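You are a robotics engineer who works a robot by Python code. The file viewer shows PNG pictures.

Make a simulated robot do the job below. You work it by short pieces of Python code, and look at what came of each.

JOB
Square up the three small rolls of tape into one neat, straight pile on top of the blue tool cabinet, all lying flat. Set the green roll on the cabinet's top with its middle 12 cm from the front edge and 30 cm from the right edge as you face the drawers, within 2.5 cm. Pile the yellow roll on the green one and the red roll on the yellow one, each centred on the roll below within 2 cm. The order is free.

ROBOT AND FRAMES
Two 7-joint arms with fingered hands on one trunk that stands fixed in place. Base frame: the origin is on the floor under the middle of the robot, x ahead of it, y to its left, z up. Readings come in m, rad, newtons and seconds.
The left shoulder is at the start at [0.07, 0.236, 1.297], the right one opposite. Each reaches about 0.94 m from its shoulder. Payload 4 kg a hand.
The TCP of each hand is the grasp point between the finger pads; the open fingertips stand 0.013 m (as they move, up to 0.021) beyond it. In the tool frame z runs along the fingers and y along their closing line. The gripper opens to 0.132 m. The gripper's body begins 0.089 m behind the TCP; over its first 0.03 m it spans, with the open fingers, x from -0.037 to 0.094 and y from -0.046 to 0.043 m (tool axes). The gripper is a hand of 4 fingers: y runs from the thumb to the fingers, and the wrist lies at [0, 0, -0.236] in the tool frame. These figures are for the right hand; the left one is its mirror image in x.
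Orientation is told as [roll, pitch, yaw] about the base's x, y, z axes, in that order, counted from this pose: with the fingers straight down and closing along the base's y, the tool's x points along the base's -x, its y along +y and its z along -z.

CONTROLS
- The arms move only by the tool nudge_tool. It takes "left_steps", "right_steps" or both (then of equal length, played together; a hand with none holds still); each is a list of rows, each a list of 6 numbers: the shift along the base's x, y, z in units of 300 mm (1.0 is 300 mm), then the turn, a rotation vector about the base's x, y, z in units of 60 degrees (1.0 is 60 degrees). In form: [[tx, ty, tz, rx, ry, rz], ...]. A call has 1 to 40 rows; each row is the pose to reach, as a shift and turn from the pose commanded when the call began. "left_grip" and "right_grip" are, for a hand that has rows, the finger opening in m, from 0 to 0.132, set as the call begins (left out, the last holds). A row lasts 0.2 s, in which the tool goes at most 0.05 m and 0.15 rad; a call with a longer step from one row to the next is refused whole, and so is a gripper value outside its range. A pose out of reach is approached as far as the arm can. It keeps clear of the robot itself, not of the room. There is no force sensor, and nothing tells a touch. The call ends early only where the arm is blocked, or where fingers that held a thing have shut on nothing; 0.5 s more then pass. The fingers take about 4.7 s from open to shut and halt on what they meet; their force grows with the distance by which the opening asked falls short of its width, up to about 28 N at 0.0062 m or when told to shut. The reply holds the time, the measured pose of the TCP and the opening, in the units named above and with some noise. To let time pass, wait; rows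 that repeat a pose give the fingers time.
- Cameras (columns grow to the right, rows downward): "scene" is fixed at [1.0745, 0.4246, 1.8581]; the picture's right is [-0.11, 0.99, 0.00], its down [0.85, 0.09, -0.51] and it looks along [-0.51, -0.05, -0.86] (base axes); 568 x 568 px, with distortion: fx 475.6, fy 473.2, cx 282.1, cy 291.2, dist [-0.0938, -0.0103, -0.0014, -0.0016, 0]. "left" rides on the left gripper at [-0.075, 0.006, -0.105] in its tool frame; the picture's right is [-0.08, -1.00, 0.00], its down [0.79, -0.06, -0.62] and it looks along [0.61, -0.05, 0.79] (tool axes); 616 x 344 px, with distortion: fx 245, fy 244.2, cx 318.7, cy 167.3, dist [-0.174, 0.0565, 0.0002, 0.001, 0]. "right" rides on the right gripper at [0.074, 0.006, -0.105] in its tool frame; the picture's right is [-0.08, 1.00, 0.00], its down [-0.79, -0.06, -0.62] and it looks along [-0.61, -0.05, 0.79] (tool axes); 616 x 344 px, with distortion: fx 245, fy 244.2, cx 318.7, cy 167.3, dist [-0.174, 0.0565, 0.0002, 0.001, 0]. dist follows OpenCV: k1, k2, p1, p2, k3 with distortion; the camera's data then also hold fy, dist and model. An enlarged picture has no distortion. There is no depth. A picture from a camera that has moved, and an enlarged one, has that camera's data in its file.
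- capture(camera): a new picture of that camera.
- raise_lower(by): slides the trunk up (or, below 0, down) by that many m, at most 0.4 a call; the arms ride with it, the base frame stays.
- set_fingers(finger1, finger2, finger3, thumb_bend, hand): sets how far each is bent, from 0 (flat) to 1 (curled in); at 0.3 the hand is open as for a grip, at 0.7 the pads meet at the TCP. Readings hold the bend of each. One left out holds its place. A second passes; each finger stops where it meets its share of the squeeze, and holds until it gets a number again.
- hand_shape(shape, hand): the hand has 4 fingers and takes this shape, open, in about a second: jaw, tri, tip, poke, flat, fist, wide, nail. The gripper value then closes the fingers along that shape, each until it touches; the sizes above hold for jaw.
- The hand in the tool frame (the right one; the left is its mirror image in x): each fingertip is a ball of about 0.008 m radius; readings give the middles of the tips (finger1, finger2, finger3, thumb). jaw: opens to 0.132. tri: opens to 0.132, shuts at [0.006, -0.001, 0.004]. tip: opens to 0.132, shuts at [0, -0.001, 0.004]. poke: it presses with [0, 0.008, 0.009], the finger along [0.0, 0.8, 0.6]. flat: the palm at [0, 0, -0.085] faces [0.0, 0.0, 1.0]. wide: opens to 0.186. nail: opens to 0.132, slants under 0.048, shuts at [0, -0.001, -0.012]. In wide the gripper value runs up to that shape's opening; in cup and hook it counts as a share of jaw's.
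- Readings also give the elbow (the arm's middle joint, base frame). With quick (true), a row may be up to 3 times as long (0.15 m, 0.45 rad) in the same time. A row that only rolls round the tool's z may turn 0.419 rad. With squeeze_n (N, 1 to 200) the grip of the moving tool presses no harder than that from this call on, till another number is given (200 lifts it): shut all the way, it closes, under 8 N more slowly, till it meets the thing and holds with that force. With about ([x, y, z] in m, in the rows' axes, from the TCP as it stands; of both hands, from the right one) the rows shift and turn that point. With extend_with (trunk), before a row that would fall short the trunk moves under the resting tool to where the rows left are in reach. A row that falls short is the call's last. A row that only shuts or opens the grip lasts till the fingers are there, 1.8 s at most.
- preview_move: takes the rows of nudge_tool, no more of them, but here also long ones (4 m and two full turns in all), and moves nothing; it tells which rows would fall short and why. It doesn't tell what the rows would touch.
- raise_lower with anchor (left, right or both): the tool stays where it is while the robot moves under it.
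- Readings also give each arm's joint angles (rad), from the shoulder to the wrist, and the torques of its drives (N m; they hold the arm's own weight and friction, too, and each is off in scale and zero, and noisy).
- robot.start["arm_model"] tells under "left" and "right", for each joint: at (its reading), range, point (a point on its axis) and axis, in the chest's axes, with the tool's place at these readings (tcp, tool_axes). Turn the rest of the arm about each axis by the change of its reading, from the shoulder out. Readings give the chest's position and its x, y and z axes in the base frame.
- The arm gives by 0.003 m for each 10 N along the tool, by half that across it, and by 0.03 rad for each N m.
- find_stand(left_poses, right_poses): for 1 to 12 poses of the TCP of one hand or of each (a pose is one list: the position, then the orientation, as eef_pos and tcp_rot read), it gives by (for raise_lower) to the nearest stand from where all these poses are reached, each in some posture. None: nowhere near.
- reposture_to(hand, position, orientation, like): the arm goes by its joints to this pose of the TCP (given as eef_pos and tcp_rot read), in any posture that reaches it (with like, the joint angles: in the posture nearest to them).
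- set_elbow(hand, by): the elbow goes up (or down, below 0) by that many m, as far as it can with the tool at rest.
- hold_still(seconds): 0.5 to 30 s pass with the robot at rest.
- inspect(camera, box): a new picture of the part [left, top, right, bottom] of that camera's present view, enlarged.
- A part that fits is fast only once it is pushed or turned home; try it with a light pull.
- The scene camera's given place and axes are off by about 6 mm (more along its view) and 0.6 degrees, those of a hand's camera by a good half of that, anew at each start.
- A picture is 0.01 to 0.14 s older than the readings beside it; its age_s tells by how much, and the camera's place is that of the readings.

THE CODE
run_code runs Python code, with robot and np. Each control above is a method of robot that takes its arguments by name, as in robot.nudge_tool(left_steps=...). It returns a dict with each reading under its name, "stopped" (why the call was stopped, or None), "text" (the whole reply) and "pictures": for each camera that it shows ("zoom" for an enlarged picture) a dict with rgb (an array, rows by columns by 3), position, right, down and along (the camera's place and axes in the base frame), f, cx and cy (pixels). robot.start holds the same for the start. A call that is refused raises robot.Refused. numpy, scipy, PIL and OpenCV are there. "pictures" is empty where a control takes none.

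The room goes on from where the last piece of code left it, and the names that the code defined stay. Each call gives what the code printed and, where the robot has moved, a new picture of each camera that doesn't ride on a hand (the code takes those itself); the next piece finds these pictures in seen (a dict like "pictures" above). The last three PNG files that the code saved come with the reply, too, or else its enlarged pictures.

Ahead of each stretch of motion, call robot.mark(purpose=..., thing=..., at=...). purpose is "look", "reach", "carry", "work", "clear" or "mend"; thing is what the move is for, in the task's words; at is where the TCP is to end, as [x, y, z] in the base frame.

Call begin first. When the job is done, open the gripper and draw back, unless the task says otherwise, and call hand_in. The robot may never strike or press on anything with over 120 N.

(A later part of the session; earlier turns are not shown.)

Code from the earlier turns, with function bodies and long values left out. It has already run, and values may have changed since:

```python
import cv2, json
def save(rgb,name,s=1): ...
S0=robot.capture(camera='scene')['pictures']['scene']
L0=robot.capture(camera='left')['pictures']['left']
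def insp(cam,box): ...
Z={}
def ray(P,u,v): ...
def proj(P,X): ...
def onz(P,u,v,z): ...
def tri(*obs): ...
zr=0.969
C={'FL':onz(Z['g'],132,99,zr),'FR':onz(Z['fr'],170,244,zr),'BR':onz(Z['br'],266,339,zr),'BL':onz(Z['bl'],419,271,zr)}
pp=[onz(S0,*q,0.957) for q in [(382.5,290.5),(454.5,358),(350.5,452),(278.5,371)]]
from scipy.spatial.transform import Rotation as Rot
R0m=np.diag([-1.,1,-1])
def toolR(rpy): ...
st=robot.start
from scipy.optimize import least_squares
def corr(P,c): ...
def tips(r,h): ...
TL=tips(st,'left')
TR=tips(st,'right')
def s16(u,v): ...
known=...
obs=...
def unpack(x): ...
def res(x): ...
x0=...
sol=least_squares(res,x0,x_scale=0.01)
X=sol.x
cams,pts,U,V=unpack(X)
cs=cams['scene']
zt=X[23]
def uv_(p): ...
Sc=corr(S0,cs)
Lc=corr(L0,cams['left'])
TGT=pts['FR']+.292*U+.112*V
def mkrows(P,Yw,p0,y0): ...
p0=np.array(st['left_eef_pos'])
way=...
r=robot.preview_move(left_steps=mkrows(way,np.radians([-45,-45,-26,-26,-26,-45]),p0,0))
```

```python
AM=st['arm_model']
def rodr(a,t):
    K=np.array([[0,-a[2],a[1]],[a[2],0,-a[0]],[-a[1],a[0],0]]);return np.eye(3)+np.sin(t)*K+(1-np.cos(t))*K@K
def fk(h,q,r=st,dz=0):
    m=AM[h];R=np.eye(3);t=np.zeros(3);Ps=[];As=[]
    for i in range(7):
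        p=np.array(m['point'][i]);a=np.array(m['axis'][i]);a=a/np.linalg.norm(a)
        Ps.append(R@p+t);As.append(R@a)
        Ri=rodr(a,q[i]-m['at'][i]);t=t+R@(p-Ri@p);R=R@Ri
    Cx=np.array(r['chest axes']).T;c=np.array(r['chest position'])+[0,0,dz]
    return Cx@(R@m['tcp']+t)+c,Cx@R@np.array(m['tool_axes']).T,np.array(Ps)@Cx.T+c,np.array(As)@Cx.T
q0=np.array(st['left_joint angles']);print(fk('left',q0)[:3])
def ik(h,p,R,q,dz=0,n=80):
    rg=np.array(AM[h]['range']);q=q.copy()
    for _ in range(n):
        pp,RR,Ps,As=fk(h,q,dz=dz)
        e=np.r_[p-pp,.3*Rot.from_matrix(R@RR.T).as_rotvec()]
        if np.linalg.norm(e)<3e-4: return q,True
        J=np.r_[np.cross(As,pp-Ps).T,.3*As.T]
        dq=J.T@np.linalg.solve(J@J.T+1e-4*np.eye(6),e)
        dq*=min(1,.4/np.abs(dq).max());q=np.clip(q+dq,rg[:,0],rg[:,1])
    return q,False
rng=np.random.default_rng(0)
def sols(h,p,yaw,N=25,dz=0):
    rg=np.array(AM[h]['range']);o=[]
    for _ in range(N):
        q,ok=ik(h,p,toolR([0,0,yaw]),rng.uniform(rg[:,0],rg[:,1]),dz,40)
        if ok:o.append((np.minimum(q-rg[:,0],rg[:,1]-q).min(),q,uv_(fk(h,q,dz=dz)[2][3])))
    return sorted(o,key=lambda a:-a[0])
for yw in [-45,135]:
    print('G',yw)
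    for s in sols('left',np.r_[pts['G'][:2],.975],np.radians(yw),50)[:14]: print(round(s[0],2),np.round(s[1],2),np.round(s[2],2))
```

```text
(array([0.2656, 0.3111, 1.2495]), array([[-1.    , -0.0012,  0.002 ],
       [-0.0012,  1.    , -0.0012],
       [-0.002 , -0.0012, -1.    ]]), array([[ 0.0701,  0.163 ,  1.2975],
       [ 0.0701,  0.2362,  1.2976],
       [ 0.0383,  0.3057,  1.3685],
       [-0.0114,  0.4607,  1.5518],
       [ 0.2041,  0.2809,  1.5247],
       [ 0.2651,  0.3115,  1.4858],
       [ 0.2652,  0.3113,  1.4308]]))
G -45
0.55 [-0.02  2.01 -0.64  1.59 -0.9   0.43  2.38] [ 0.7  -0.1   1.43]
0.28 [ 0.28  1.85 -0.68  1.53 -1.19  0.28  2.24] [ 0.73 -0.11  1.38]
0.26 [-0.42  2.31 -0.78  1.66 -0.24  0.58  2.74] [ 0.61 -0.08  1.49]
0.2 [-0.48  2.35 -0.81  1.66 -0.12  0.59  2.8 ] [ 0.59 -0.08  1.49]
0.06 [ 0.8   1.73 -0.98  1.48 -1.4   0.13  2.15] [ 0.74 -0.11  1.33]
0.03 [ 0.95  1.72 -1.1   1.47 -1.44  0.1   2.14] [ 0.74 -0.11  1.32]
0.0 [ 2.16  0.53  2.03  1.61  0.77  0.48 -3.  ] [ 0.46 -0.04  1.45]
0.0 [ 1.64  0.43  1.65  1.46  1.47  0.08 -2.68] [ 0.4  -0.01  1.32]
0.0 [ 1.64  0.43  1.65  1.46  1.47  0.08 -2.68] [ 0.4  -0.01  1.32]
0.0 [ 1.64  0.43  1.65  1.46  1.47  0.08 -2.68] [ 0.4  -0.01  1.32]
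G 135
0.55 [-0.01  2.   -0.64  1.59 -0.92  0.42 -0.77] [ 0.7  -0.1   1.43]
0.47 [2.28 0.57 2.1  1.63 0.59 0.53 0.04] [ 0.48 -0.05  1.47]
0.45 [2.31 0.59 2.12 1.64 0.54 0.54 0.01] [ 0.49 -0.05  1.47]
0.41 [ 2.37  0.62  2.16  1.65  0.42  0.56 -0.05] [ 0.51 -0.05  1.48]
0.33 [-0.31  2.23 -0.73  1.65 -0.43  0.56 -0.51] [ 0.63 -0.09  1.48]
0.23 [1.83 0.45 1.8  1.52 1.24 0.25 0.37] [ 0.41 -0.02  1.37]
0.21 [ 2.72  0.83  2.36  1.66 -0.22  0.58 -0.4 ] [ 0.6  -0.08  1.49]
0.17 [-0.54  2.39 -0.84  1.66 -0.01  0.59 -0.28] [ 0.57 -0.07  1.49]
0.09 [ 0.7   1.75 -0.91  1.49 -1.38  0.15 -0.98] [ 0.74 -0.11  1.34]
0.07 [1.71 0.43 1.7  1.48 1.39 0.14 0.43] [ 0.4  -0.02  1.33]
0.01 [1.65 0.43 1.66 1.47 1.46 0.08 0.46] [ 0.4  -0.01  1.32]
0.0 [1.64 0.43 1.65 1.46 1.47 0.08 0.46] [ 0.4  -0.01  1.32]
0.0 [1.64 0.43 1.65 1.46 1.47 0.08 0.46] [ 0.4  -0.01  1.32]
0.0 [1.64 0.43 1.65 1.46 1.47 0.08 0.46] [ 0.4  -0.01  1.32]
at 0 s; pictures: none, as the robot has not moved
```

```python
from math import comb
cmd={'p':np.array(st['left_eef_pos'],float),'yaw':0.0}
def bez(Cp,t):
    Cp=np.array(Cp,float);n=len(Cp)-1
    return sum(comb(n,i)*((1-t)**(n-i)*t**i)[:,None]*Cp[i] for i in range(n+1))
def plan(ctrl,yaw=None,vmax=.04,wmax=.135,nmin=3):
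    yaw=cmd['yaw'] if yaw is None else np.radians(yaw)
    t=np.linspace(0,1,400);B=bez([cmd['p']]+list(ctrl),t)
    s=np.r_[0,np.cumsum(np.linalg.norm(np.diff(B,axis=0),axis=1))]
    for n in range(nmin,41):
        k=(np.arange(n)+.5)/n;w=np.minimum(1,np.minimum(k,1-k)/.28);w=np.sin(w*np.pi/2);f=np.cumsum(w)/w.sum()
        if (w.max()/w.sum())*s[-1]<=vmax and (w.max()/w.sum())*abs(yaw-cmd['yaw'])<=wmax: break
    P=np.stack([np.interp(f*s[-1],s,B[:,i]) for i in range(3)],1)
    return P,cmd['yaw']+f*(yaw-cmd['yaw'])
def go(pl,**kw):
    global last
    P,Yw=pl
    last=robot.nudge_tool(left_steps=mkrows(P,Yw,cmd['p'],cmd['yaw']),**kw)
    cmd['p']=P[-1].copy();cmd['yaw']=Yw[-1]
    print('stopped',last['stopped'],'cmd',cmd['p'],round(cmd['yaw'],3))
    print('\n'.join(l for l in last['text'].split('\n') if not l.startswith('right')))
    return last
pl=plan([np.r_[.33,.52,1.22],np.r_[pts['G'][:2],1.17],np.r_[pts['G'][:2],1.055]],147)
print(len(pl[0]))
q=q0.copy()
for p,y in zip(*pl):
    q,ok=ik('left',p,toolR([0,0,y]),q);print(ok,p,np.round(q,2),np.round(uv_(fk('left',q)[2][3]),2))
print(robot.preview_move(left_steps=mkrows(*pl,cmd['p'],0))['text'])
way2=[np.r_[pts['G'][:2],.98],np.r_[TGT[:2],1.05],np.r_[TGT[:2],.98],np.r_[pts['Y'][:2],.98],np.r_[TGT[:2],1.05],np.r_[pts['R'][:2],.98],np.r_[TGT[:2],1.15]]
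print(robot.preview_move(left_steps=mkrows(*pl,cmd['p'],0)+mkrows(way2,np.radians([147,154,154,154,154,175,175]),cmd['p'],0))['text'])
```

```text
24
True [0.2682 0.3145 1.2465] [ 0.41  2.41  0.29  2.49 -1.17  1.03 -2.03] [ 0.71 -0.25  1.55]
True [0.2705 0.3223 1.2454] [ 0.41  2.41  0.27  2.48 -1.19  1.02 -2.03] [ 0.71 -0.25  1.55]
True [0.2741 0.3349 1.2437] [ 0.42  2.41  0.22  2.46 -1.21  1.   -2.01] [ 0.71 -0.25  1.55]
True [0.2786 0.3516 1.2413] [ 0.42  2.4   0.17  2.43 -1.25  0.96 -1.99] [ 0.71 -0.24  1.55]
True [0.2838 0.3715 1.2382] [ 0.42  2.39  0.1   2.39 -1.28  0.92 -1.97] [ 0.71 -0.24  1.55]
True [0.289  0.3935 1.2346] [ 0.41  2.38  0.04  2.35 -1.31  0.88 -1.93] [ 0.71 -0.24  1.54]
True [0.2941 0.4165 1.2304] [ 0.41  2.37 -0.03  2.3  -1.34  0.84 -1.88] [ 0.71 -0.23  1.54]
True [0.2987 0.4396 1.2258] [ 0.4   2.36 -0.09  2.25 -1.36  0.8  -1.84] [ 0.71 -0.23  1.54]
True [0.3029 0.4626 1.2207] [ 0.4   2.35 -0.14  2.19 -1.37  0.77 -1.78] [ 0.71 -0.22  1.53]
True [0.3067 0.4855 1.215 ] [ 0.38  2.33 -0.2   2.13 -1.38  0.73 -1.72] [ 0.71 -0.21  1.53]
True [0.3101 0.5084 1.2087] [ 0.37  2.32 -0.24  2.07 -1.39  0.7  -1.66] [ 0.71 -0.21  1.52]
True [0.313  0.5311 1.2017] [ 0.36  2.3  -0.28  2.01 -1.39  0.67 -1.6 ] [ 0.71 -0.2   1.52]
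True [0.3154 0.5535 1.1937] [ 0.34  2.28 -0.32  1.95 -1.39  0.65 -1.53] [ 0.71 -0.19  1.51]
True [0.3175 0.5756 1.1847] [ 0.32  2.25 -0.36  1.88 -1.39  0.62 -1.46] [ 0.71 -0.18  1.51]
True [0.3191 0.5971 1.1743] [ 0.3   2.23 -0.39  1.82 -1.39  0.6  -1.38] [ 0.71 -0.17  1.5 ]
True [0.3202 0.6178 1.1623] [ 0.29  2.19 -0.41  1.75 -1.39  0.57 -1.31] [ 0.71 -0.17  1.49]
True [0.321  0.6372 1.1484] [ 0.27  2.16 -0.43  1.69 -1.38  0.55 -1.22] [ 0.71 -0.16  1.48]
True [0.3213 0.6548 1.1322] [ 0.25  2.12 -0.46  1.63 -1.37  0.52 -1.13] [ 0.72 -0.15  1.47]
True [0.3213 0.6689 1.1141] [ 0.24  2.08 -0.48  1.59 -1.36  0.49 -1.04] [ 0.72 -0.14  1.46]
True [0.3211 0.6785 1.0957] [ 0.24  2.04 -0.5   1.56 -1.35  0.46 -0.94] [ 0.72 -0.13  1.44]
True [0.321  0.6836 1.079 ] [ 0.25  2.01 -0.52  1.54 -1.34  0.43 -0.86] [ 0.72 -0.13  1.43]
True [0.3209 0.6857 1.066 ] [ 0.26  1.98 -0.54  1.54 -1.33  0.4  -0.78] [ 0.72 -0.13  1.42]
True [0.3208 0.6862 1.0578] [ 0.27  1.96 -0.55  1.54 -1.32  0.39 -0.74] [ 0.73 -0.12  1.42]
True [0.3208 0.6862 1.055 ] [ 0.27  1.96 -0.56  1.54 -1.32  0.38 -0.72] [ 0.73 -0.12  1.42]
every row is in reach
left fingertips at the last pose, as now bent (base frame): [[0.261, 0.636, 1.051], [0.28, 0.623, 1.051], [0.299, 0.611, 1.051], [0.362, 0.749, 1.053]]
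every row is in reach
left fingertips at the last pose, as now bent (base frame): [[0.508, 0.35, 1.146], [0.531, 0.348, 1.146], [0.554, 0.346, 1.146], [0.544, 0.497, 1.148]]
at 0 s; pictures: scene
```

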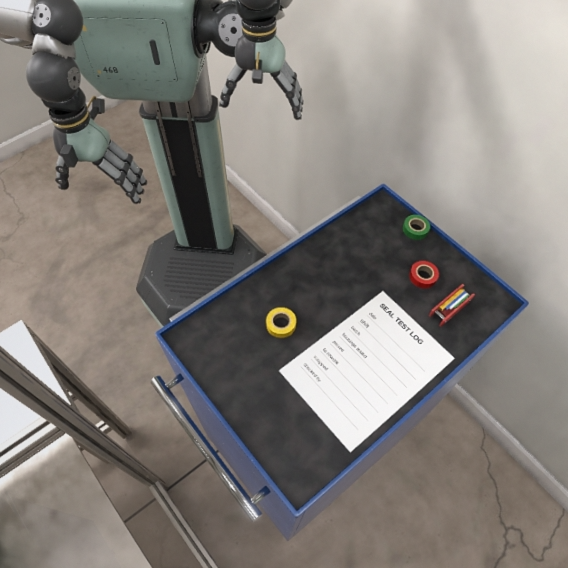

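```python
robot.mark(purpose='reach',thing='green roll of tape',at=[float(pts['G'][0]),float(pts['G'][1]),0.982])
r1=go(pl,left_grip=0.09)
L1=robot.capture(camera='left')['pictures']['left'];save(L1['rgb'],'l1.png',2)
print(uv_(np.array(r1['left_elbow'])))
print({k:proj(corr(L1,cams['left']),v)[0]*2 for k,v in pts.items()})
```

```text
stopped None cmd [0.3208 0.6862 1.055 ] 2.566
clock: 5.3
left_eef_pos: [0.3215, 0.6868, 1.055]
left_tcp_rot: [0.0, 0.0, 2.567]
left_opening: 0.0902
left_shape: jaw
left_bend: [0.43, 0.43, 0.43, 0.43]
left_fingertips: [[-0.0232, 0.0528, 0.0066], [-0.0005, 0.0527, 0.0061], [0.0229, 0.0523, 0.0058], [0.0008, -0.054, 0.0032]]
left_joint angles: [0.188, 2.053, -0.592, 1.587, -1.18, 0.466, -0.654]
left_joint torques: [7.05, 18.62, 7.2, -3.0, 0.02, -0.03, 0.02]
left_elbow: [0.0672, 0.5509, 1.4429]
left joints allow a turn about the tool's z of: [2.967, -3.665]
trunk travel left (down, up): [-0.776, 0.164]
chest position: [0.0034, 0.0038, 1.2975]
chest axes: [[1.0, 0.0, -0.0025], [0.0, 1.0, -0.0025], [0.0025, 0.0025, 1.0]]
[ 0.7152 -0.131   1.4429]
{'FR': array([380.0656, 646.9245]), 'FL': array([269.7868,   9.9948]), 'BR': array([715.3484, 684.7404]), 'BL': array([1194.4651,  307.4645]), 'G': array([635.8539, 201.059 ]), 'Y': array([506.1522, 610.5892]), 'R': array([774.8887, 406.5024]), 'P3': array([574.2039, 626.2871]), 'P0': array([660.0718, 475.0012]), 'P1': array([908.8099, 511.5327]), 'P2': array([748.9258, 642.1719]), 'a0': array([601.2983, 615.8828]), 'a1': array([614.2567, 596.3856]), 'a2': array([747.7749, 629.2932]), 'a3': array([809.6694, 578.772 ]), 'a4': array([638.0318, 560.331 ])}
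at 5 s; pictures: scene, l1.png
```

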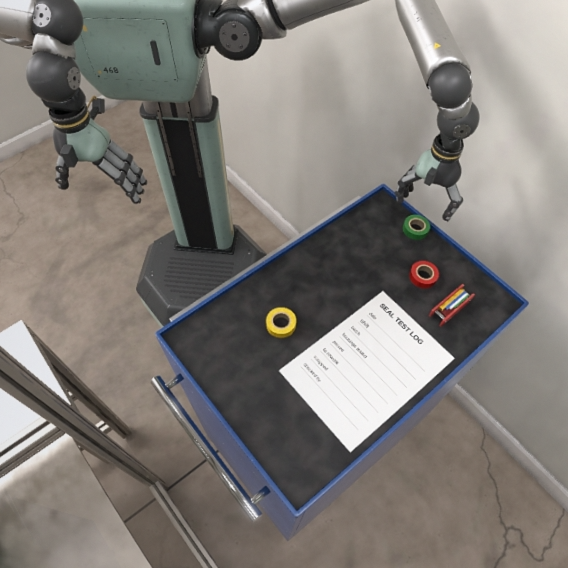

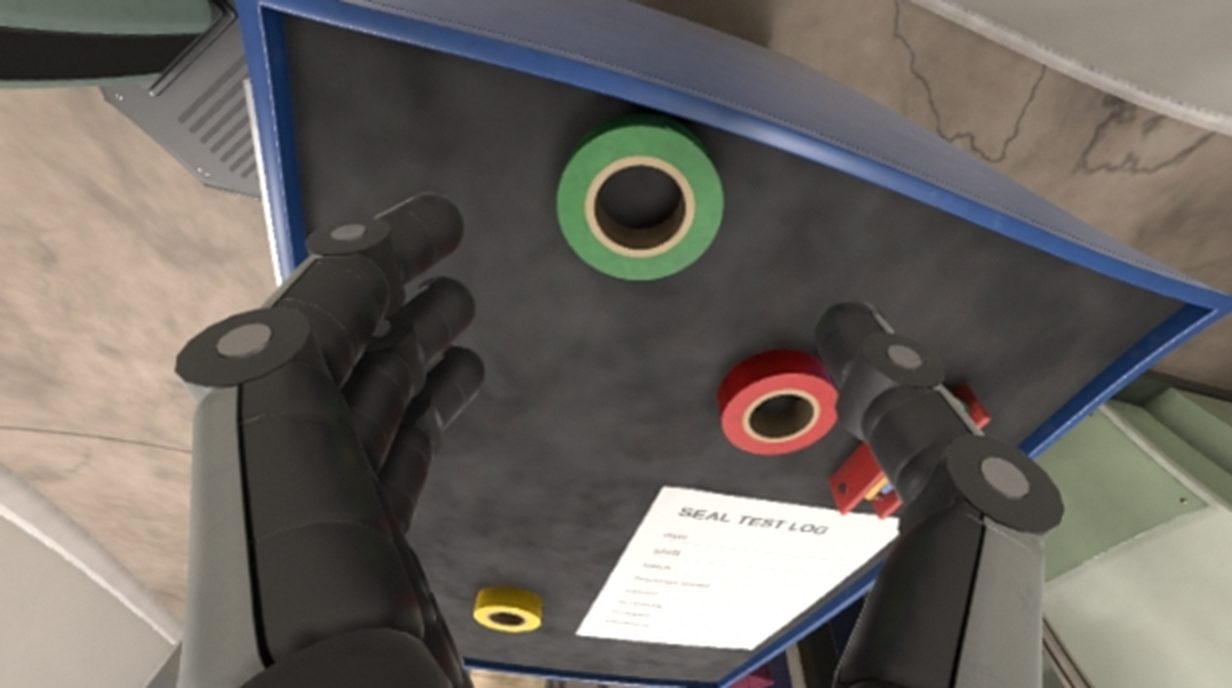

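```python
Z['L1a']=insp('left',[110,0,380,150]);Z['L1b']=insp('left',[220,165,480,335]);Z['L1c']=insp('left',[520,120,616,190])
for k in ['L1a','L1b','L1c']:
    save(Z[k]['rgb'],f'z{k}.png',2)
    print(k,{kk:proj(corr(Z[k],cams['left']),v)[0]*2 for kk,v in pts.items() if kk[0]!='a'})
```

```text
L1a {'FR': array([ 391.9045, 1450.7709]), 'FL': array([125.6689,  24.7495]), 'BR': array([1125.6786, 1516.8085]), 'BL': array([2211.3984,  700.1156]), 'G': array([955.6552, 495.7448]), 'Y': array([ 682.6359, 1343.3546]), 'R': array([1232.7302,  905.5595]), 'P3': array([ 826.0716, 1374.3154]), 'P0': array([1003.7982, 1041.8878]), 'P1': array([1531.7106, 1136.7441]), 'P2': array([1194.4794, 1415.2931])}
L1b {'FR': array([-30.4228, 634.2849]), 'FL': array([-272.2031, -660.7481]), 'BR': array([635.9498, 694.2565]), 'BL': array([1621.9399,  -47.4183]), 'G': array([ 481.5441, -233.0165]), 'Y': array([233.6032, 536.7354]), 'R': array([733.1681, 139.1543]), 'P3': array([363.8635, 564.8523]), 'P0': array([525.2648, 262.9601]), 'P1': array([1004.6854,  349.1033]), 'P2': array([698.4308, 602.066 ])}
L1c {'FR': array([-3040.9701,  1977.158 ]), 'FL': array([-3623.6828, -1143.9903]), 'BR': array([-1434.951 ,  2121.6951]), 'BL': array([941.3754, 334.1907]), 'G': array([-1807.083 ,  -113.1178]), 'Y': array([-2404.6434,  1742.0547]), 'R': array([-1200.6461,   783.8479]), 'P3': array([-2090.704,  1809.819]), 'P0': array([-1701.712 ,  1082.2312]), 'P1': array([-546.2645, 1289.8442]), 'P2': array([-1284.366 ,  1899.5074])}
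at 5 s; pictures: zL1a.png, zL1b.png, zL1c.png
```

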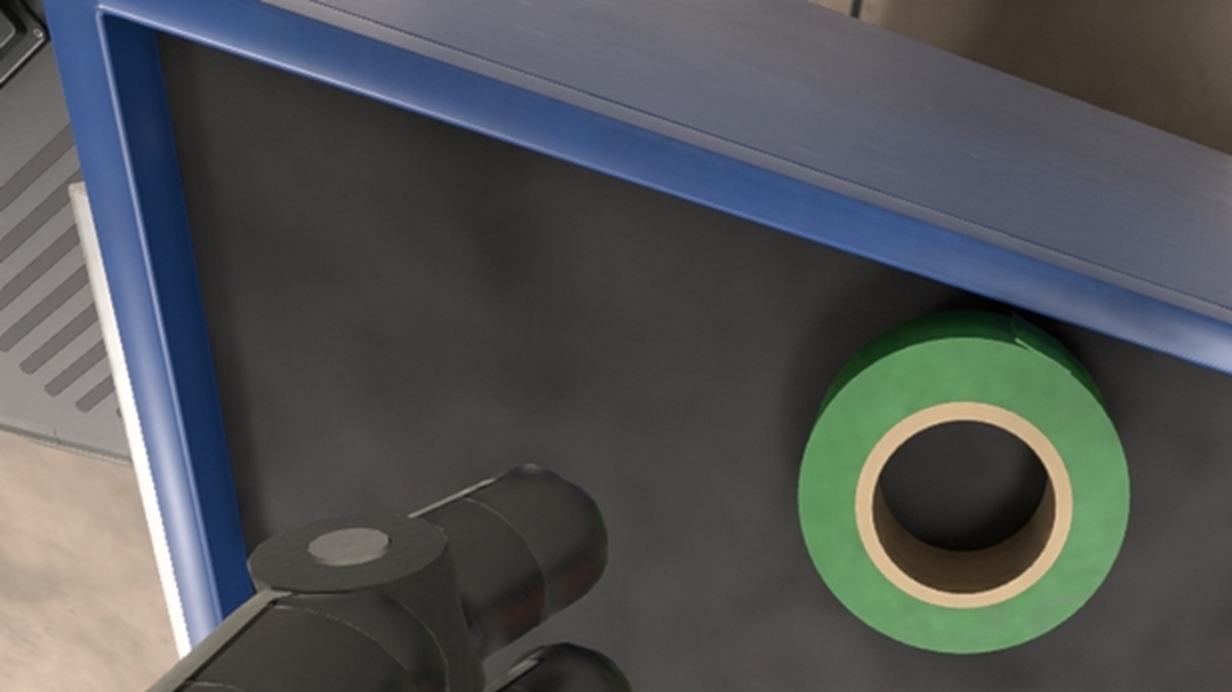

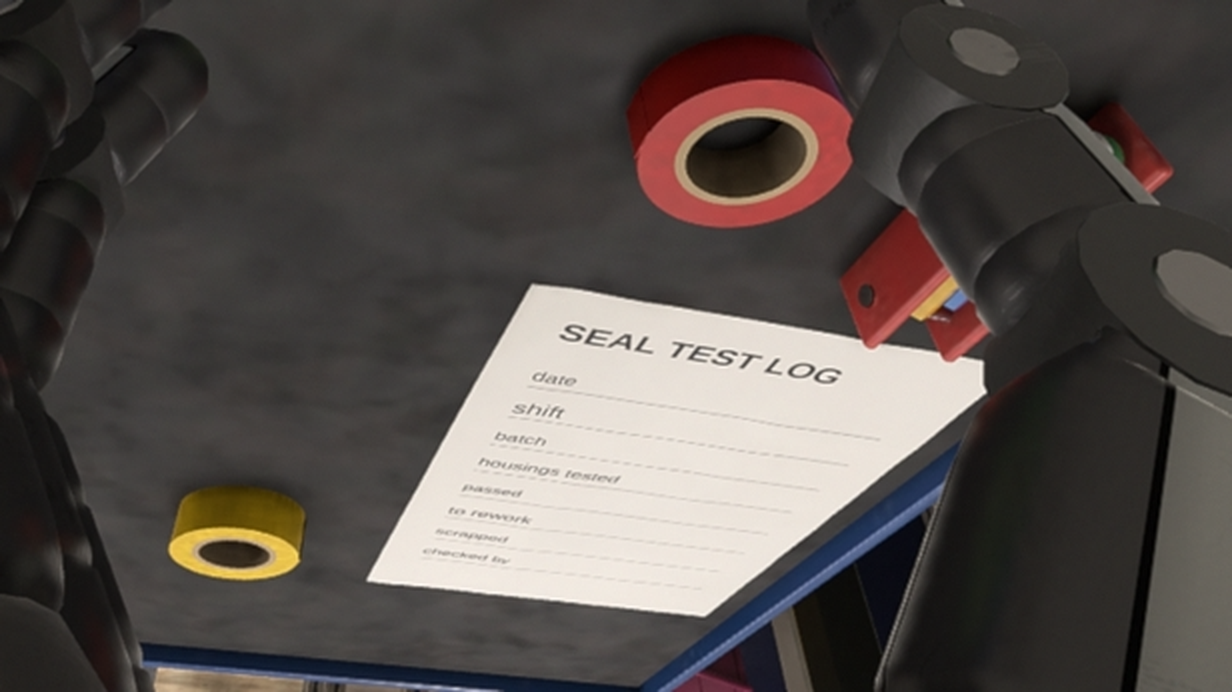

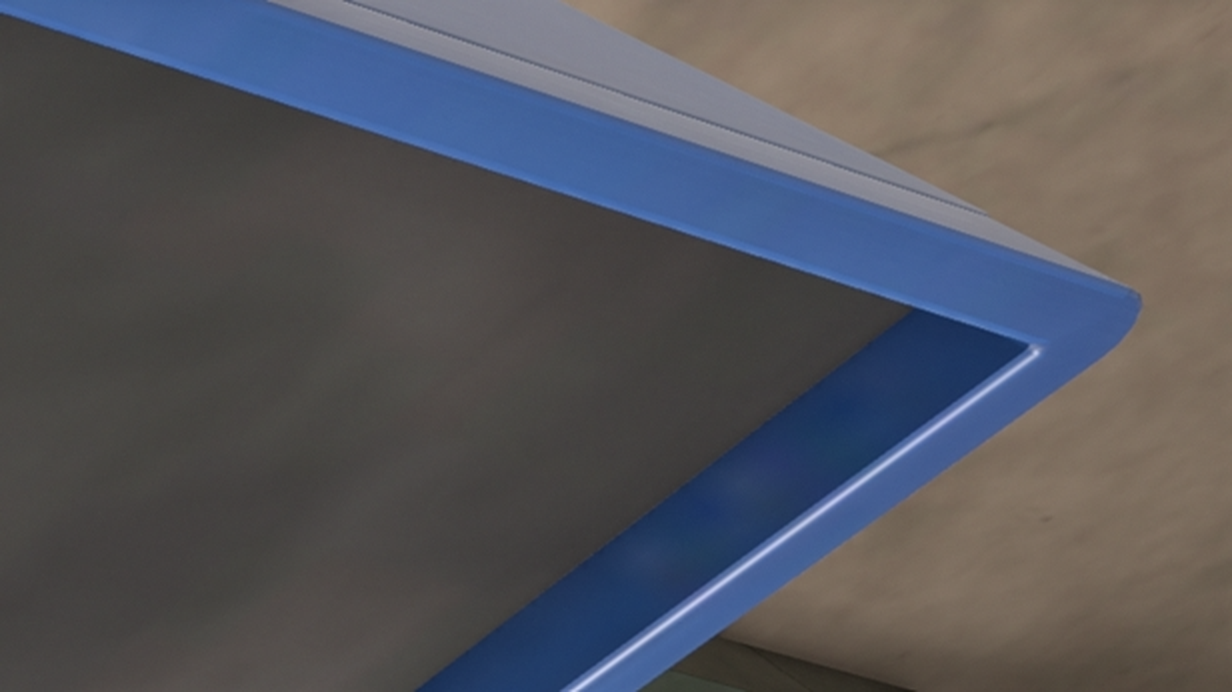

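```python
def s2(u,v): return ((u+.5)/2-.5,(v+.5)/2-.5)
obs+=[('left',Z['L1a'],s2(104,14),'FL',2),('left',Z['L1a'],s2(963.5,507),'G',1.5),
('left',Z['L1b'],s2(746.5,158),'R',1.5),('left',Z['L1b'],s2(234,553.5),'Y',1.5),
('left',Z['L1b'],s2(532,284),'P0',1.5),('left',Z['L1b'],s2(366,581),'P3',1.5),('left',Z['L1b'],s2(705,616),'P2',1.5),
('left',Z['L1b'],s2(420,559),'a0',2),('left',Z['L1b'],s2(819,490),'a3',2),('left',Z['L1b'],s2(489,446),'a4',2),
('left',Z['L1c'],s2(1036,349),'BL',4)]
sol=least_squares(res,X,x_scale=0.01);X=sol.x
cams,pts,U,V=unpack(X);print(cams,pts,X[18:26],X[32:36],sol.cost);print(np.round(sol.fun,1))
print(np.sqrt(np.diag(np.linalg.inv(sol.jac.T@sol.jac)))[18:32])
def tipview(box,r,name,h='left'):
    P=insp('scene',box);Pc=corr(P,cams['scene']);T=tips(r,h)
    im=np.ascontiguousarray(P['rgb']).astype(np.uint8).copy()
    for X_,q in zip(T,proj(Pc,T)):
        rr=0.008*P['f']/((X_-P['position'])@P['along'])
        cv2.circle(im,tuple(int(round(a)) for a in q),int(round(rr)),(255,0,255),1)
    save(im,name,1.6);return P
Z['h1']=tipview([380,155,475,250],r1,'h1.png')
```

```text
{'scene': array([ 0.0035, -0.0025,  0.0001,  0.0041,  0.0092,  0.0016]), 'left': array([-0.0011, -0.003 ,  0.005 ,  0.0039, -0.0007,  0.0012]), 'right': array([ 0.0012,  0.0005, -0.002 , -0.0004,  0.0038,  0.0034])} {'FR': array([0.6645, 0.1368, 0.971 ]), 'FL': array([0.1951, 0.6071, 0.971 ]), 'BR': array([0.9796, 0.4513, 0.971 ]), 'BL': array([0.5102, 0.9216, 0.971 ]), 'G': array([0.3214, 0.685 , 0.9804]), 'Y': array([0.6126, 0.3865, 0.9804]), 'R': array([0.4587, 0.6954, 0.9804]), 'P3': array([0.7173, 0.3924, 0.962 ]), 'P0': array([0.507 , 0.6026, 0.962 ]), 'P1': array([0.6557, 0.7514, 0.962 ]), 'P2': array([0.866 , 0.5411, 0.962 ]), 'a0': array([0.7039, 0.4354, 0.962 ]), 'a1':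 array([0.666 , 0.4734, 0.962 ]), 'a2': array([0.8226, 0.5547, 0.962 ]), 'a3': array([0.7286, 0.6495, 0.962 ]), 'a4': array([0.6093, 0.5302, 0.962 ])} [0.6645 0.1368 2.3553 0.6645 0.4452 0.9615 0.0095 0.0189] [0.7173 0.3924 2.3563 1.0013] 6.8185097975785345
[-0.1  0.6  0.9  0.3 -0.2 -0.2 -0.  -0.3  0.1  0.1  0.  -0.  -0.1  0.1
 -0.  -0.1  0.1  0.3  0.1 -0.6 -0.3 -0.1  0.2 -0.5  0.1 -0.3 -0.5  0.4
  0.1 -0.3  0.2  0.2  0.  -0.1 -0.2  0.3  0.  -0.1 -0.2  0.4  0.  -0.
 -0.2  0.1  0.5  0.  -0.1 -0.   0.2  0.2  0.1 -0.  -0.2 -0.1 -0.1 -0.1
 -0.   0.  -0.3  0.3  0.1 -0.3 -0.  -0.1  0.   0.2 -0.3 -0.2  0.3 -0.1
 -0.1 -0.8  0.3 -0.1  0.1  0.7 -0.1 -0.3  0.4  0.3  0.3 -0.4 -0.2  0.4
  0.7 -0.5  0.   0.4  0.9  0.2 -0.4 -1.   1.3  0.7 -0.1  0.2  0.4  0.2
 -0.5 -0.1  0.6  0.6 -0.8 -0.4  0.1]
[0.0013 0.0014 0.0026 0.0015 0.0014 0.0018 0.0009 0.0008 0.0011 0.0011
 0.0011 0.0012 0.0012 0.0013]
at 5 s; pictures: h1.png
```

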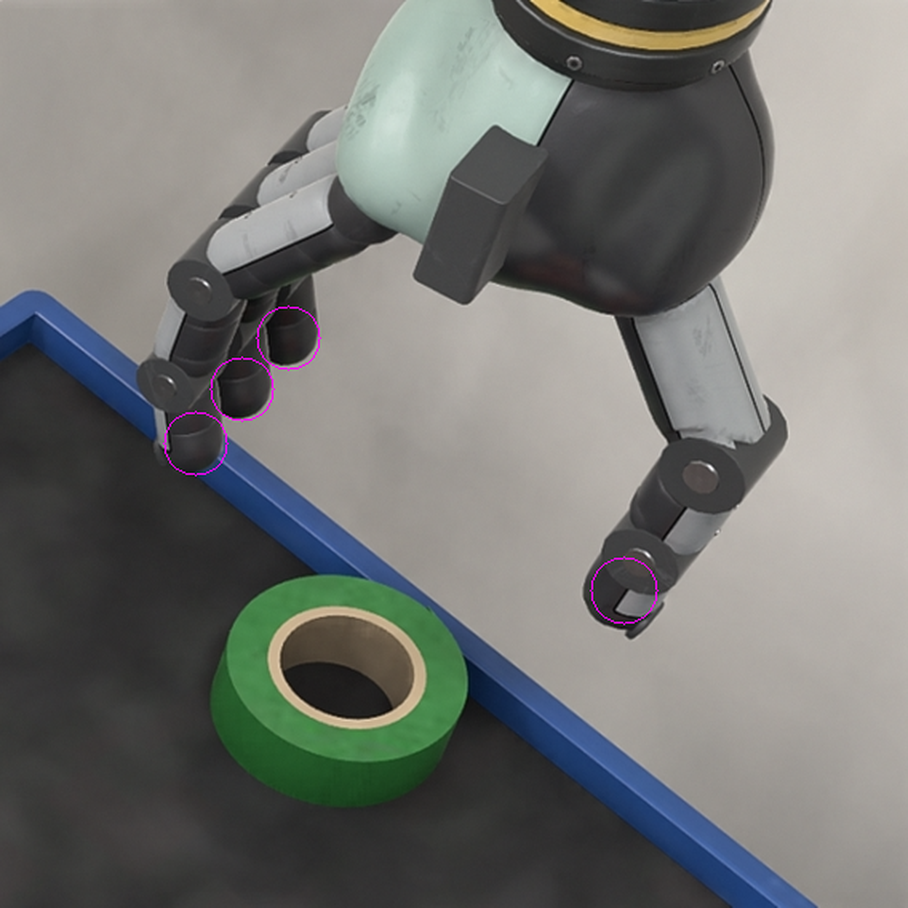

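```python
zt=X[23];ZG=zt+0.0178
g=np.r_[pts['G'][:2]-[.001,.001],ZG]
robot.mark(purpose='reach',thing='green roll of tape',at=g.tolist())
r2=go(plan([g],vmax=.02))
L2=robot.capture(camera='left')['pictures']['left'];save(L2['rgb'],'l2.png',2)
Z['h2']=tipview([370,175,465,270],r2,'h2.png')
print(tips(r2,'left'),proj(corr(L2,cams['left']),pts['G'])*2)
```

```text
stopped None cmd [0.3204 0.684  0.9793] 2.566
clock: 6.8
left_eef_pos: [0.3199, 0.6833, 0.9888]
left_tcp_rot: [0.021, 0.006, 2.566]
left_opening: 0.0892
left_shape: jaw
left_bend: [0.43, 0.43, 0.43, 0.43]
left_fingertips: [[-0.0232, 0.0528, 0.0066], [0.0003, 0.0522, 0.0053], [0.0232, 0.0526, 0.0042], [0.0008, -0.054, 0.0032]]
left_joint angles: [0.148, 1.937, -0.635, 1.557, -1.105, 0.389, -0.648]
left_joint torques: [2.7, 9.93, 3.13, 0.15, 0.69, -0.47, 0.16]
left_elbow: [0.0805, 0.5651, 1.4091]
left joints allow a turn about the tool's z of: [3.142, -3.665]
trunk travel left (down, up): [-0.776, 0.164]
chest position: [0.0018, 0.0008, 1.2966]
chest axes: [[1.0, 0.0001, -0.0014], [-0.0001, 1.0, -0.0004], [0.0014, 0.0004, 1.0]]
[[0.2717 0.6515 0.9832]
 [0.2917 0.6393 0.9846]
 [0.3107 0.6265 0.9858]
 [0.3499 0.7281 0.9845]] [[647.3062 307.4873]]
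at 7 s; pictures: scene, l2.png, h2.png
```

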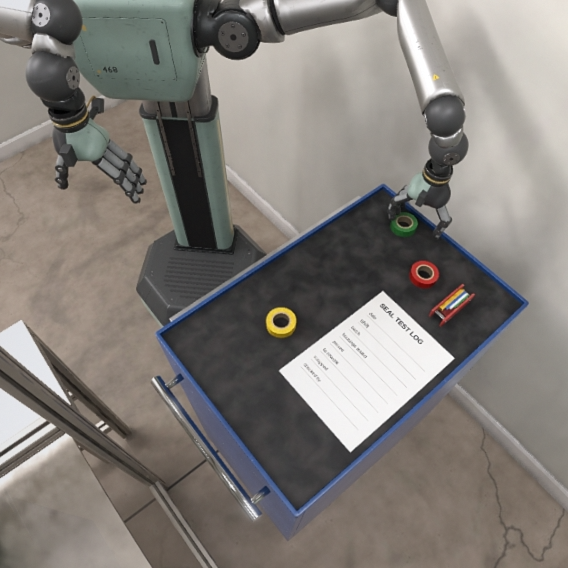

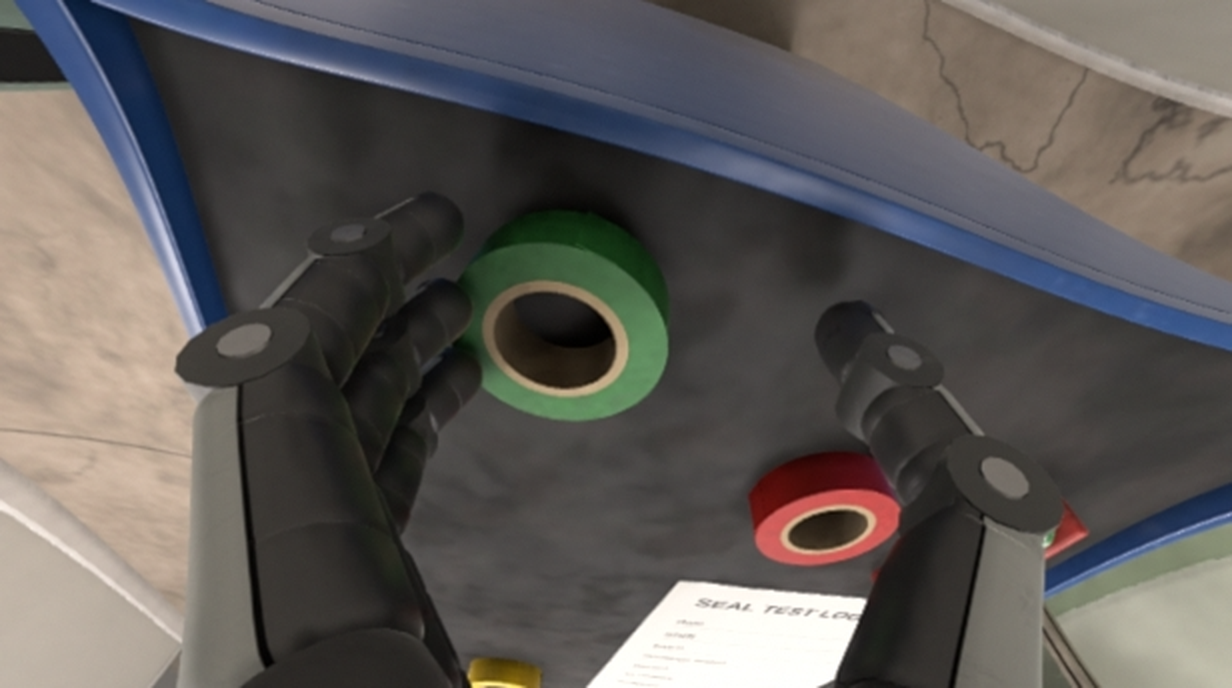

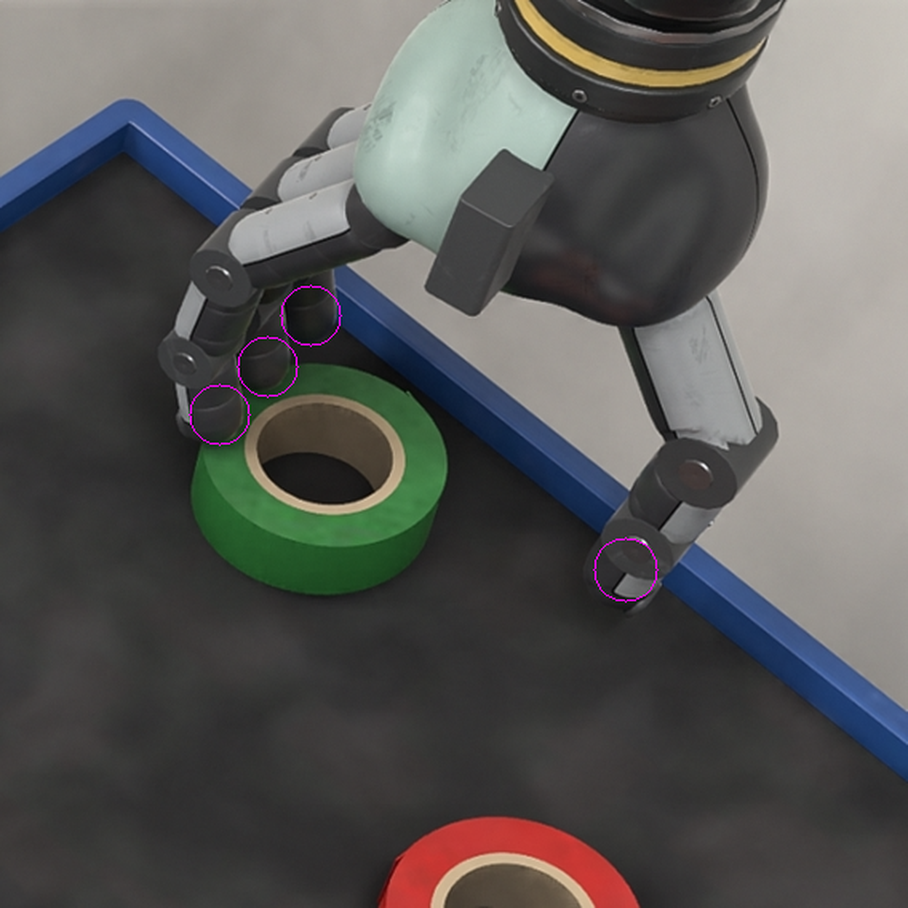

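```python
ht=X[25]
a=onz(corr(Z['h2'],cams['scene']),*s16(326,453),zt+ht);b=onz(corr(L2,cams['left']),*s2(555,338),zt+ht)
print(a,b,a-pts['G'],uv_(a),tri((corr(Z['h2'],cams['scene']),*s16(326,453)),(corr(L2,cams['left']),*s2(555,338))))
print([np.linalg.norm((t-a)[:2]) for t in tips(r2,'left')])
print(proj(corr(L2,cams['left']),pts['R'])*2)
Z['chk']=insp('scene',[240,170,500,430]);save(Z['chk']['rgb'],'chk.png',1.6)
print({k:proj(corr(Z['chk'],cams['scene']),pts[k])[0]*1.6 for k in ['G','Y','R','FL','P0']})
```

```text
[0.3159 0.6547 0.9804] [0.3184 0.6573 0.9804] [-0.0055 -0.0303  0.    ] [0.6128 0.1191 0.9804] (array([0.3174, 0.6559, 0.9809]), [0.0017, 0.0017])
[np.float64(0.04432095678531606), np.float64(0.028661263748778257), np.float64(0.02866497293333266), np.float64(0.0809379722663248)]
[[818.9431 532.6407]]
{'G': array([606.2642, 193.9302]), 'Y': array([142.715 , 520.5647]), 'R': array([632.4849, 357.1038]), 'FL': array([490.3646,  62.7559]), 'P0': array([486.6345, 421.5631])}
at 7 s; pictures: chk.png
```

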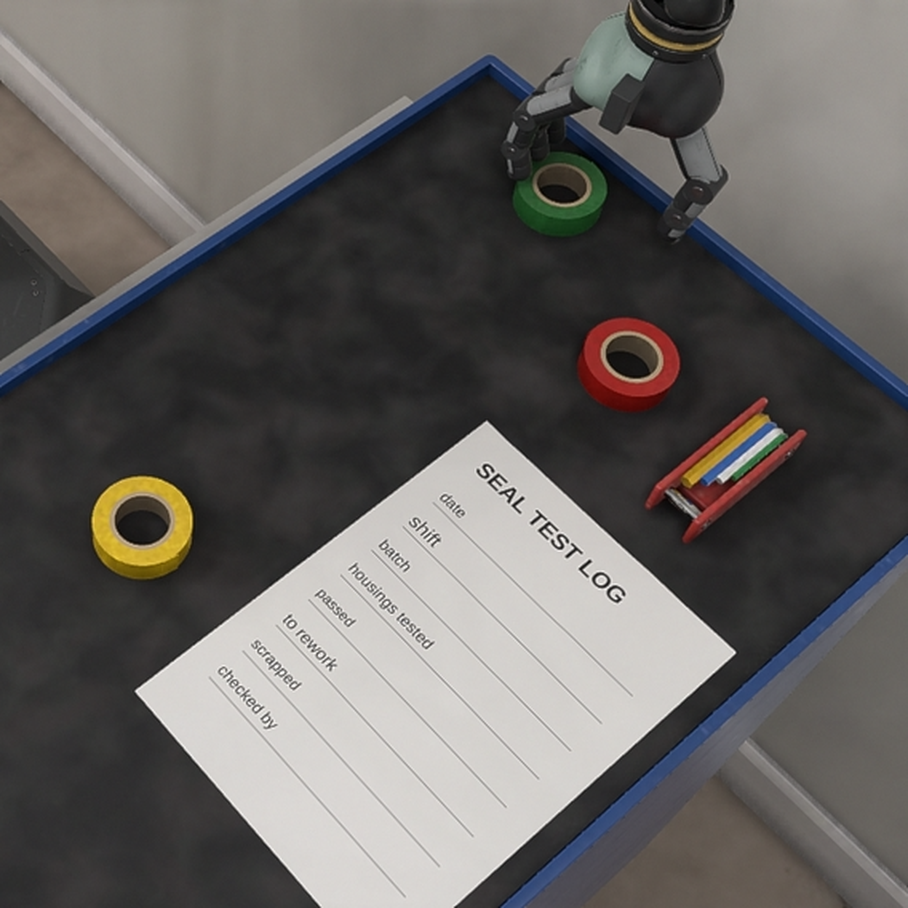

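```python
G2=np.array([0.3163,0.6552])
robot.mark(purpose='mend',thing='green roll of tape',at=[G2[0],G2[1],float(ZG)])
c=cmd['p']
P=np.array([[c[0],c[1],0.988],[c[0],c[1],0.998],[c[0]-.0006,c[1]-.004,1.005],[c[0]-.002,c[1]-.015,1.008],[G2[0],G2[1]+.003,1.007],[G2[0]-.0005,G2[1]-.0007,1.004]])
r3=go((P,np.full(len(P),cmd['yaw'])))
L3=robot.capture(camera='left')['pictures']['left'];save(L3['rgb'],'l3.png',2)
Z['h3']=tipview([360,165,455,260],r3,'h3.png')
print(tips(r3,'left'),proj(corr(L3,cams['left']),np.r_[G2,zt+ht])*2,proj(corr(Z['h3'],cams['scene']),np.r_[G2,zt+ht])*1.6)
```

```text
stopped None cmd [0.3158 0.6545 1.004 ] 2.566
clock: 9.2
left_eef_pos: [0.3153, 0.6531, 1.0068]
left_tcp_rot: [0.001, -0.002, 2.567]
left_opening: 0.0902
left_shape: jaw
left_bend: [0.43, 0.43, 0.43, 0.43]
left_fingertips: [[-0.0232, 0.0528, 0.0066], [0.0001, 0.0528, 0.0068], [0.0224, 0.0527, 0.0051], [0.0008, -0.054, 0.0032]]
left_joint angles: [0.258, 2.011, -0.7, 1.73, -1.096, 0.353, -0.539]
left_joint torques: [6.63, 17.48, 7.38, -2.62, -0.07, -0.01, 0.05]
left_elbow: [0.0622, 0.5585, 1.4311]
left joints allow a turn about the tool's z of: [2.967, -3.665]
trunk travel left (down, up): [-0.776, 0.164]
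chest position: [0.0037, 0.0032, 1.2961]
chest axes: [[1.0, 0.0, -0.0026], [0.0, 1.0, -0.0023], [0.0026, 0.0023, 1.0]]
[[0.2671 0.6214 1.0003]
 [0.2867 0.6087 1.0001]
 [0.3054 0.5967 1.0017]
 [0.3453 0.698  1.0035]] [[649.3919 277.2649]] [[421.8753 547.7335]]
at 9 s; pictures: scene, l3.png, h3.png
```

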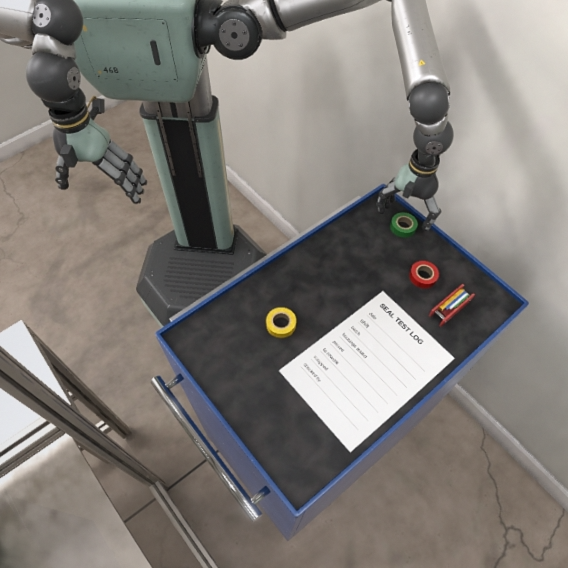

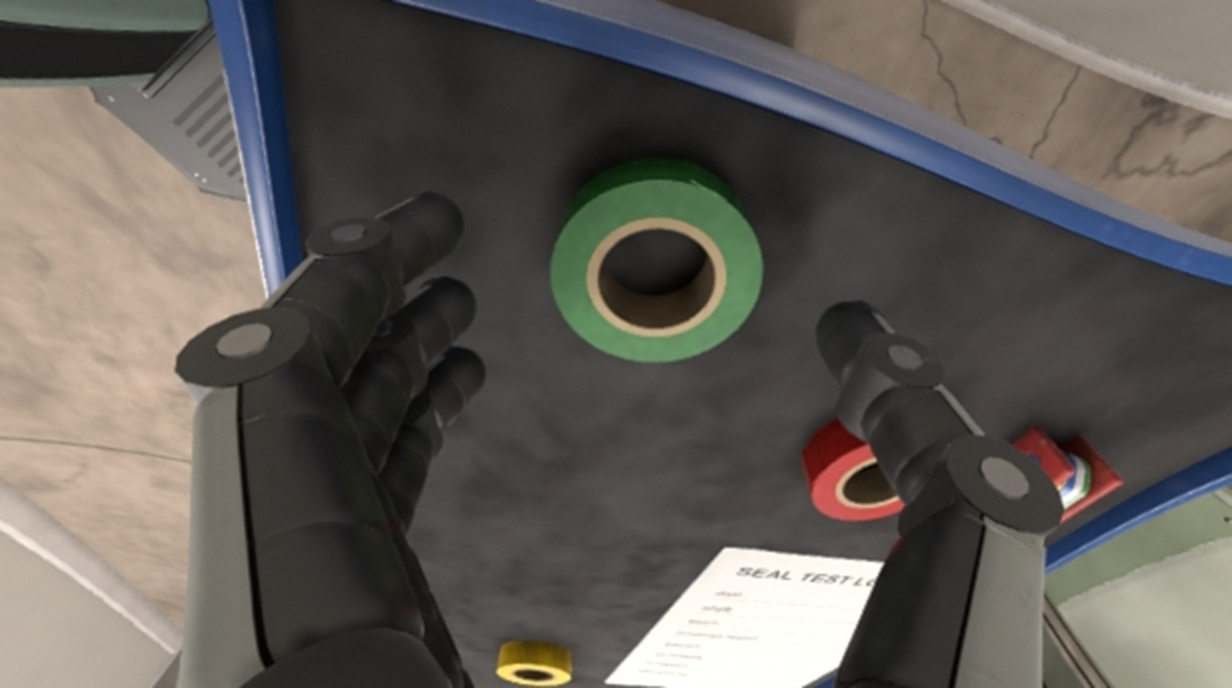

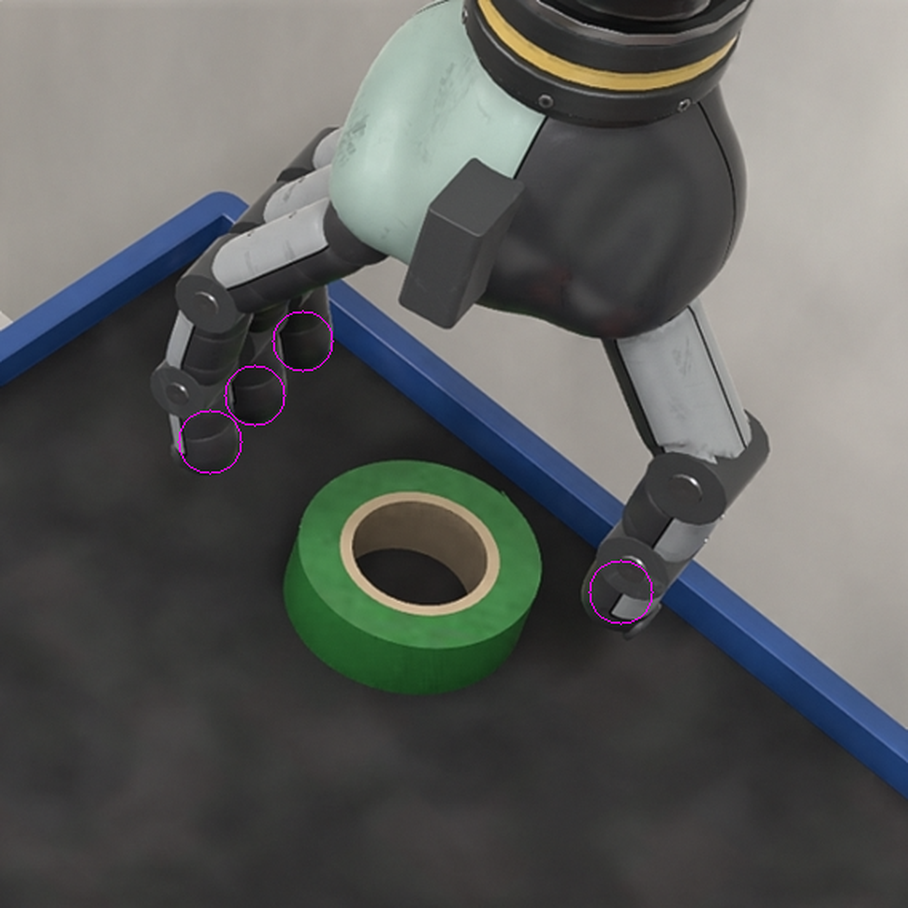

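```python
a=onz(corr(Z['h3'],cams['scene']),*s16(420,553),zt+ht);b=onz(corr(L3,cams['left']),*s2(656,279),zt+ht)
print(a,b);G3=(a+b)/2
cmd['p']=np.array([0.3154,0.6534,1.0064])
g=np.r_[G3[:2]-[.0005,.0008],ZG]
robot.mark(purpose='reach',thing='green roll of tape',at=g.tolist())
r4=go(plan([g],vmax=.014))
L4=robot.capture(camera='left')['pictures']['left'];save(L4['rgb'],'l4.png',2)
Z['h4']=tipview([360,170,455,265],r4,'h4.png')
print(tips(r4,'left'),proj(corr(L4,cams['left']),G3)*2)
```

```text
[0.318  0.6546 0.9804] [0.3175 0.6566 0.9804]
stopped None cmd [0.3173 0.6548 0.9793] 2.566
clock: 10.3
left_eef_pos: [0.317, 0.6532, 0.9781]
left_tcp_rot: [0.001, -0.002, 2.565]
left_opening: 0.0902
left_shape: jaw
left_bend: [0.43, 0.43, 0.43, 0.43]
left_fingertips: [[-0.0232, 0.0528, 0.0066], [0.0001, 0.0528, 0.0068], [0.0224, 0.0527, 0.0051], [0.0008, -0.054, 0.0032]]
left_joint angles: [0.237, 1.962, -0.717, 1.712, -1.063, 0.311, -0.539]
left_joint torques: [6.31, 17.23, 7.27, -2.55, -0.11, -0.14, 0.1]
left_elbow: [0.067, 0.5661, 1.4104]
left joints allow a turn about the tool's z of: [2.967, -3.665]
trunk travel left (down, up): [-0.776, 0.164]
chest position: [0.0039, 0.0034, 1.2961]
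chest axes: [[1.0, 0.0, -0.0027], [0.0, 1.0, -0.0025], [0.0027, 0.0025, 1.0]]
[[0.2688 0.6216 0.9716]
 [0.2883 0.6089 0.9714]
 [0.307  0.5968 0.973 ]
 [0.3471 0.698  0.9748]] [[653.0216 328.4978]]
at 10 s; pictures: scene, l4.png, h4.png
```

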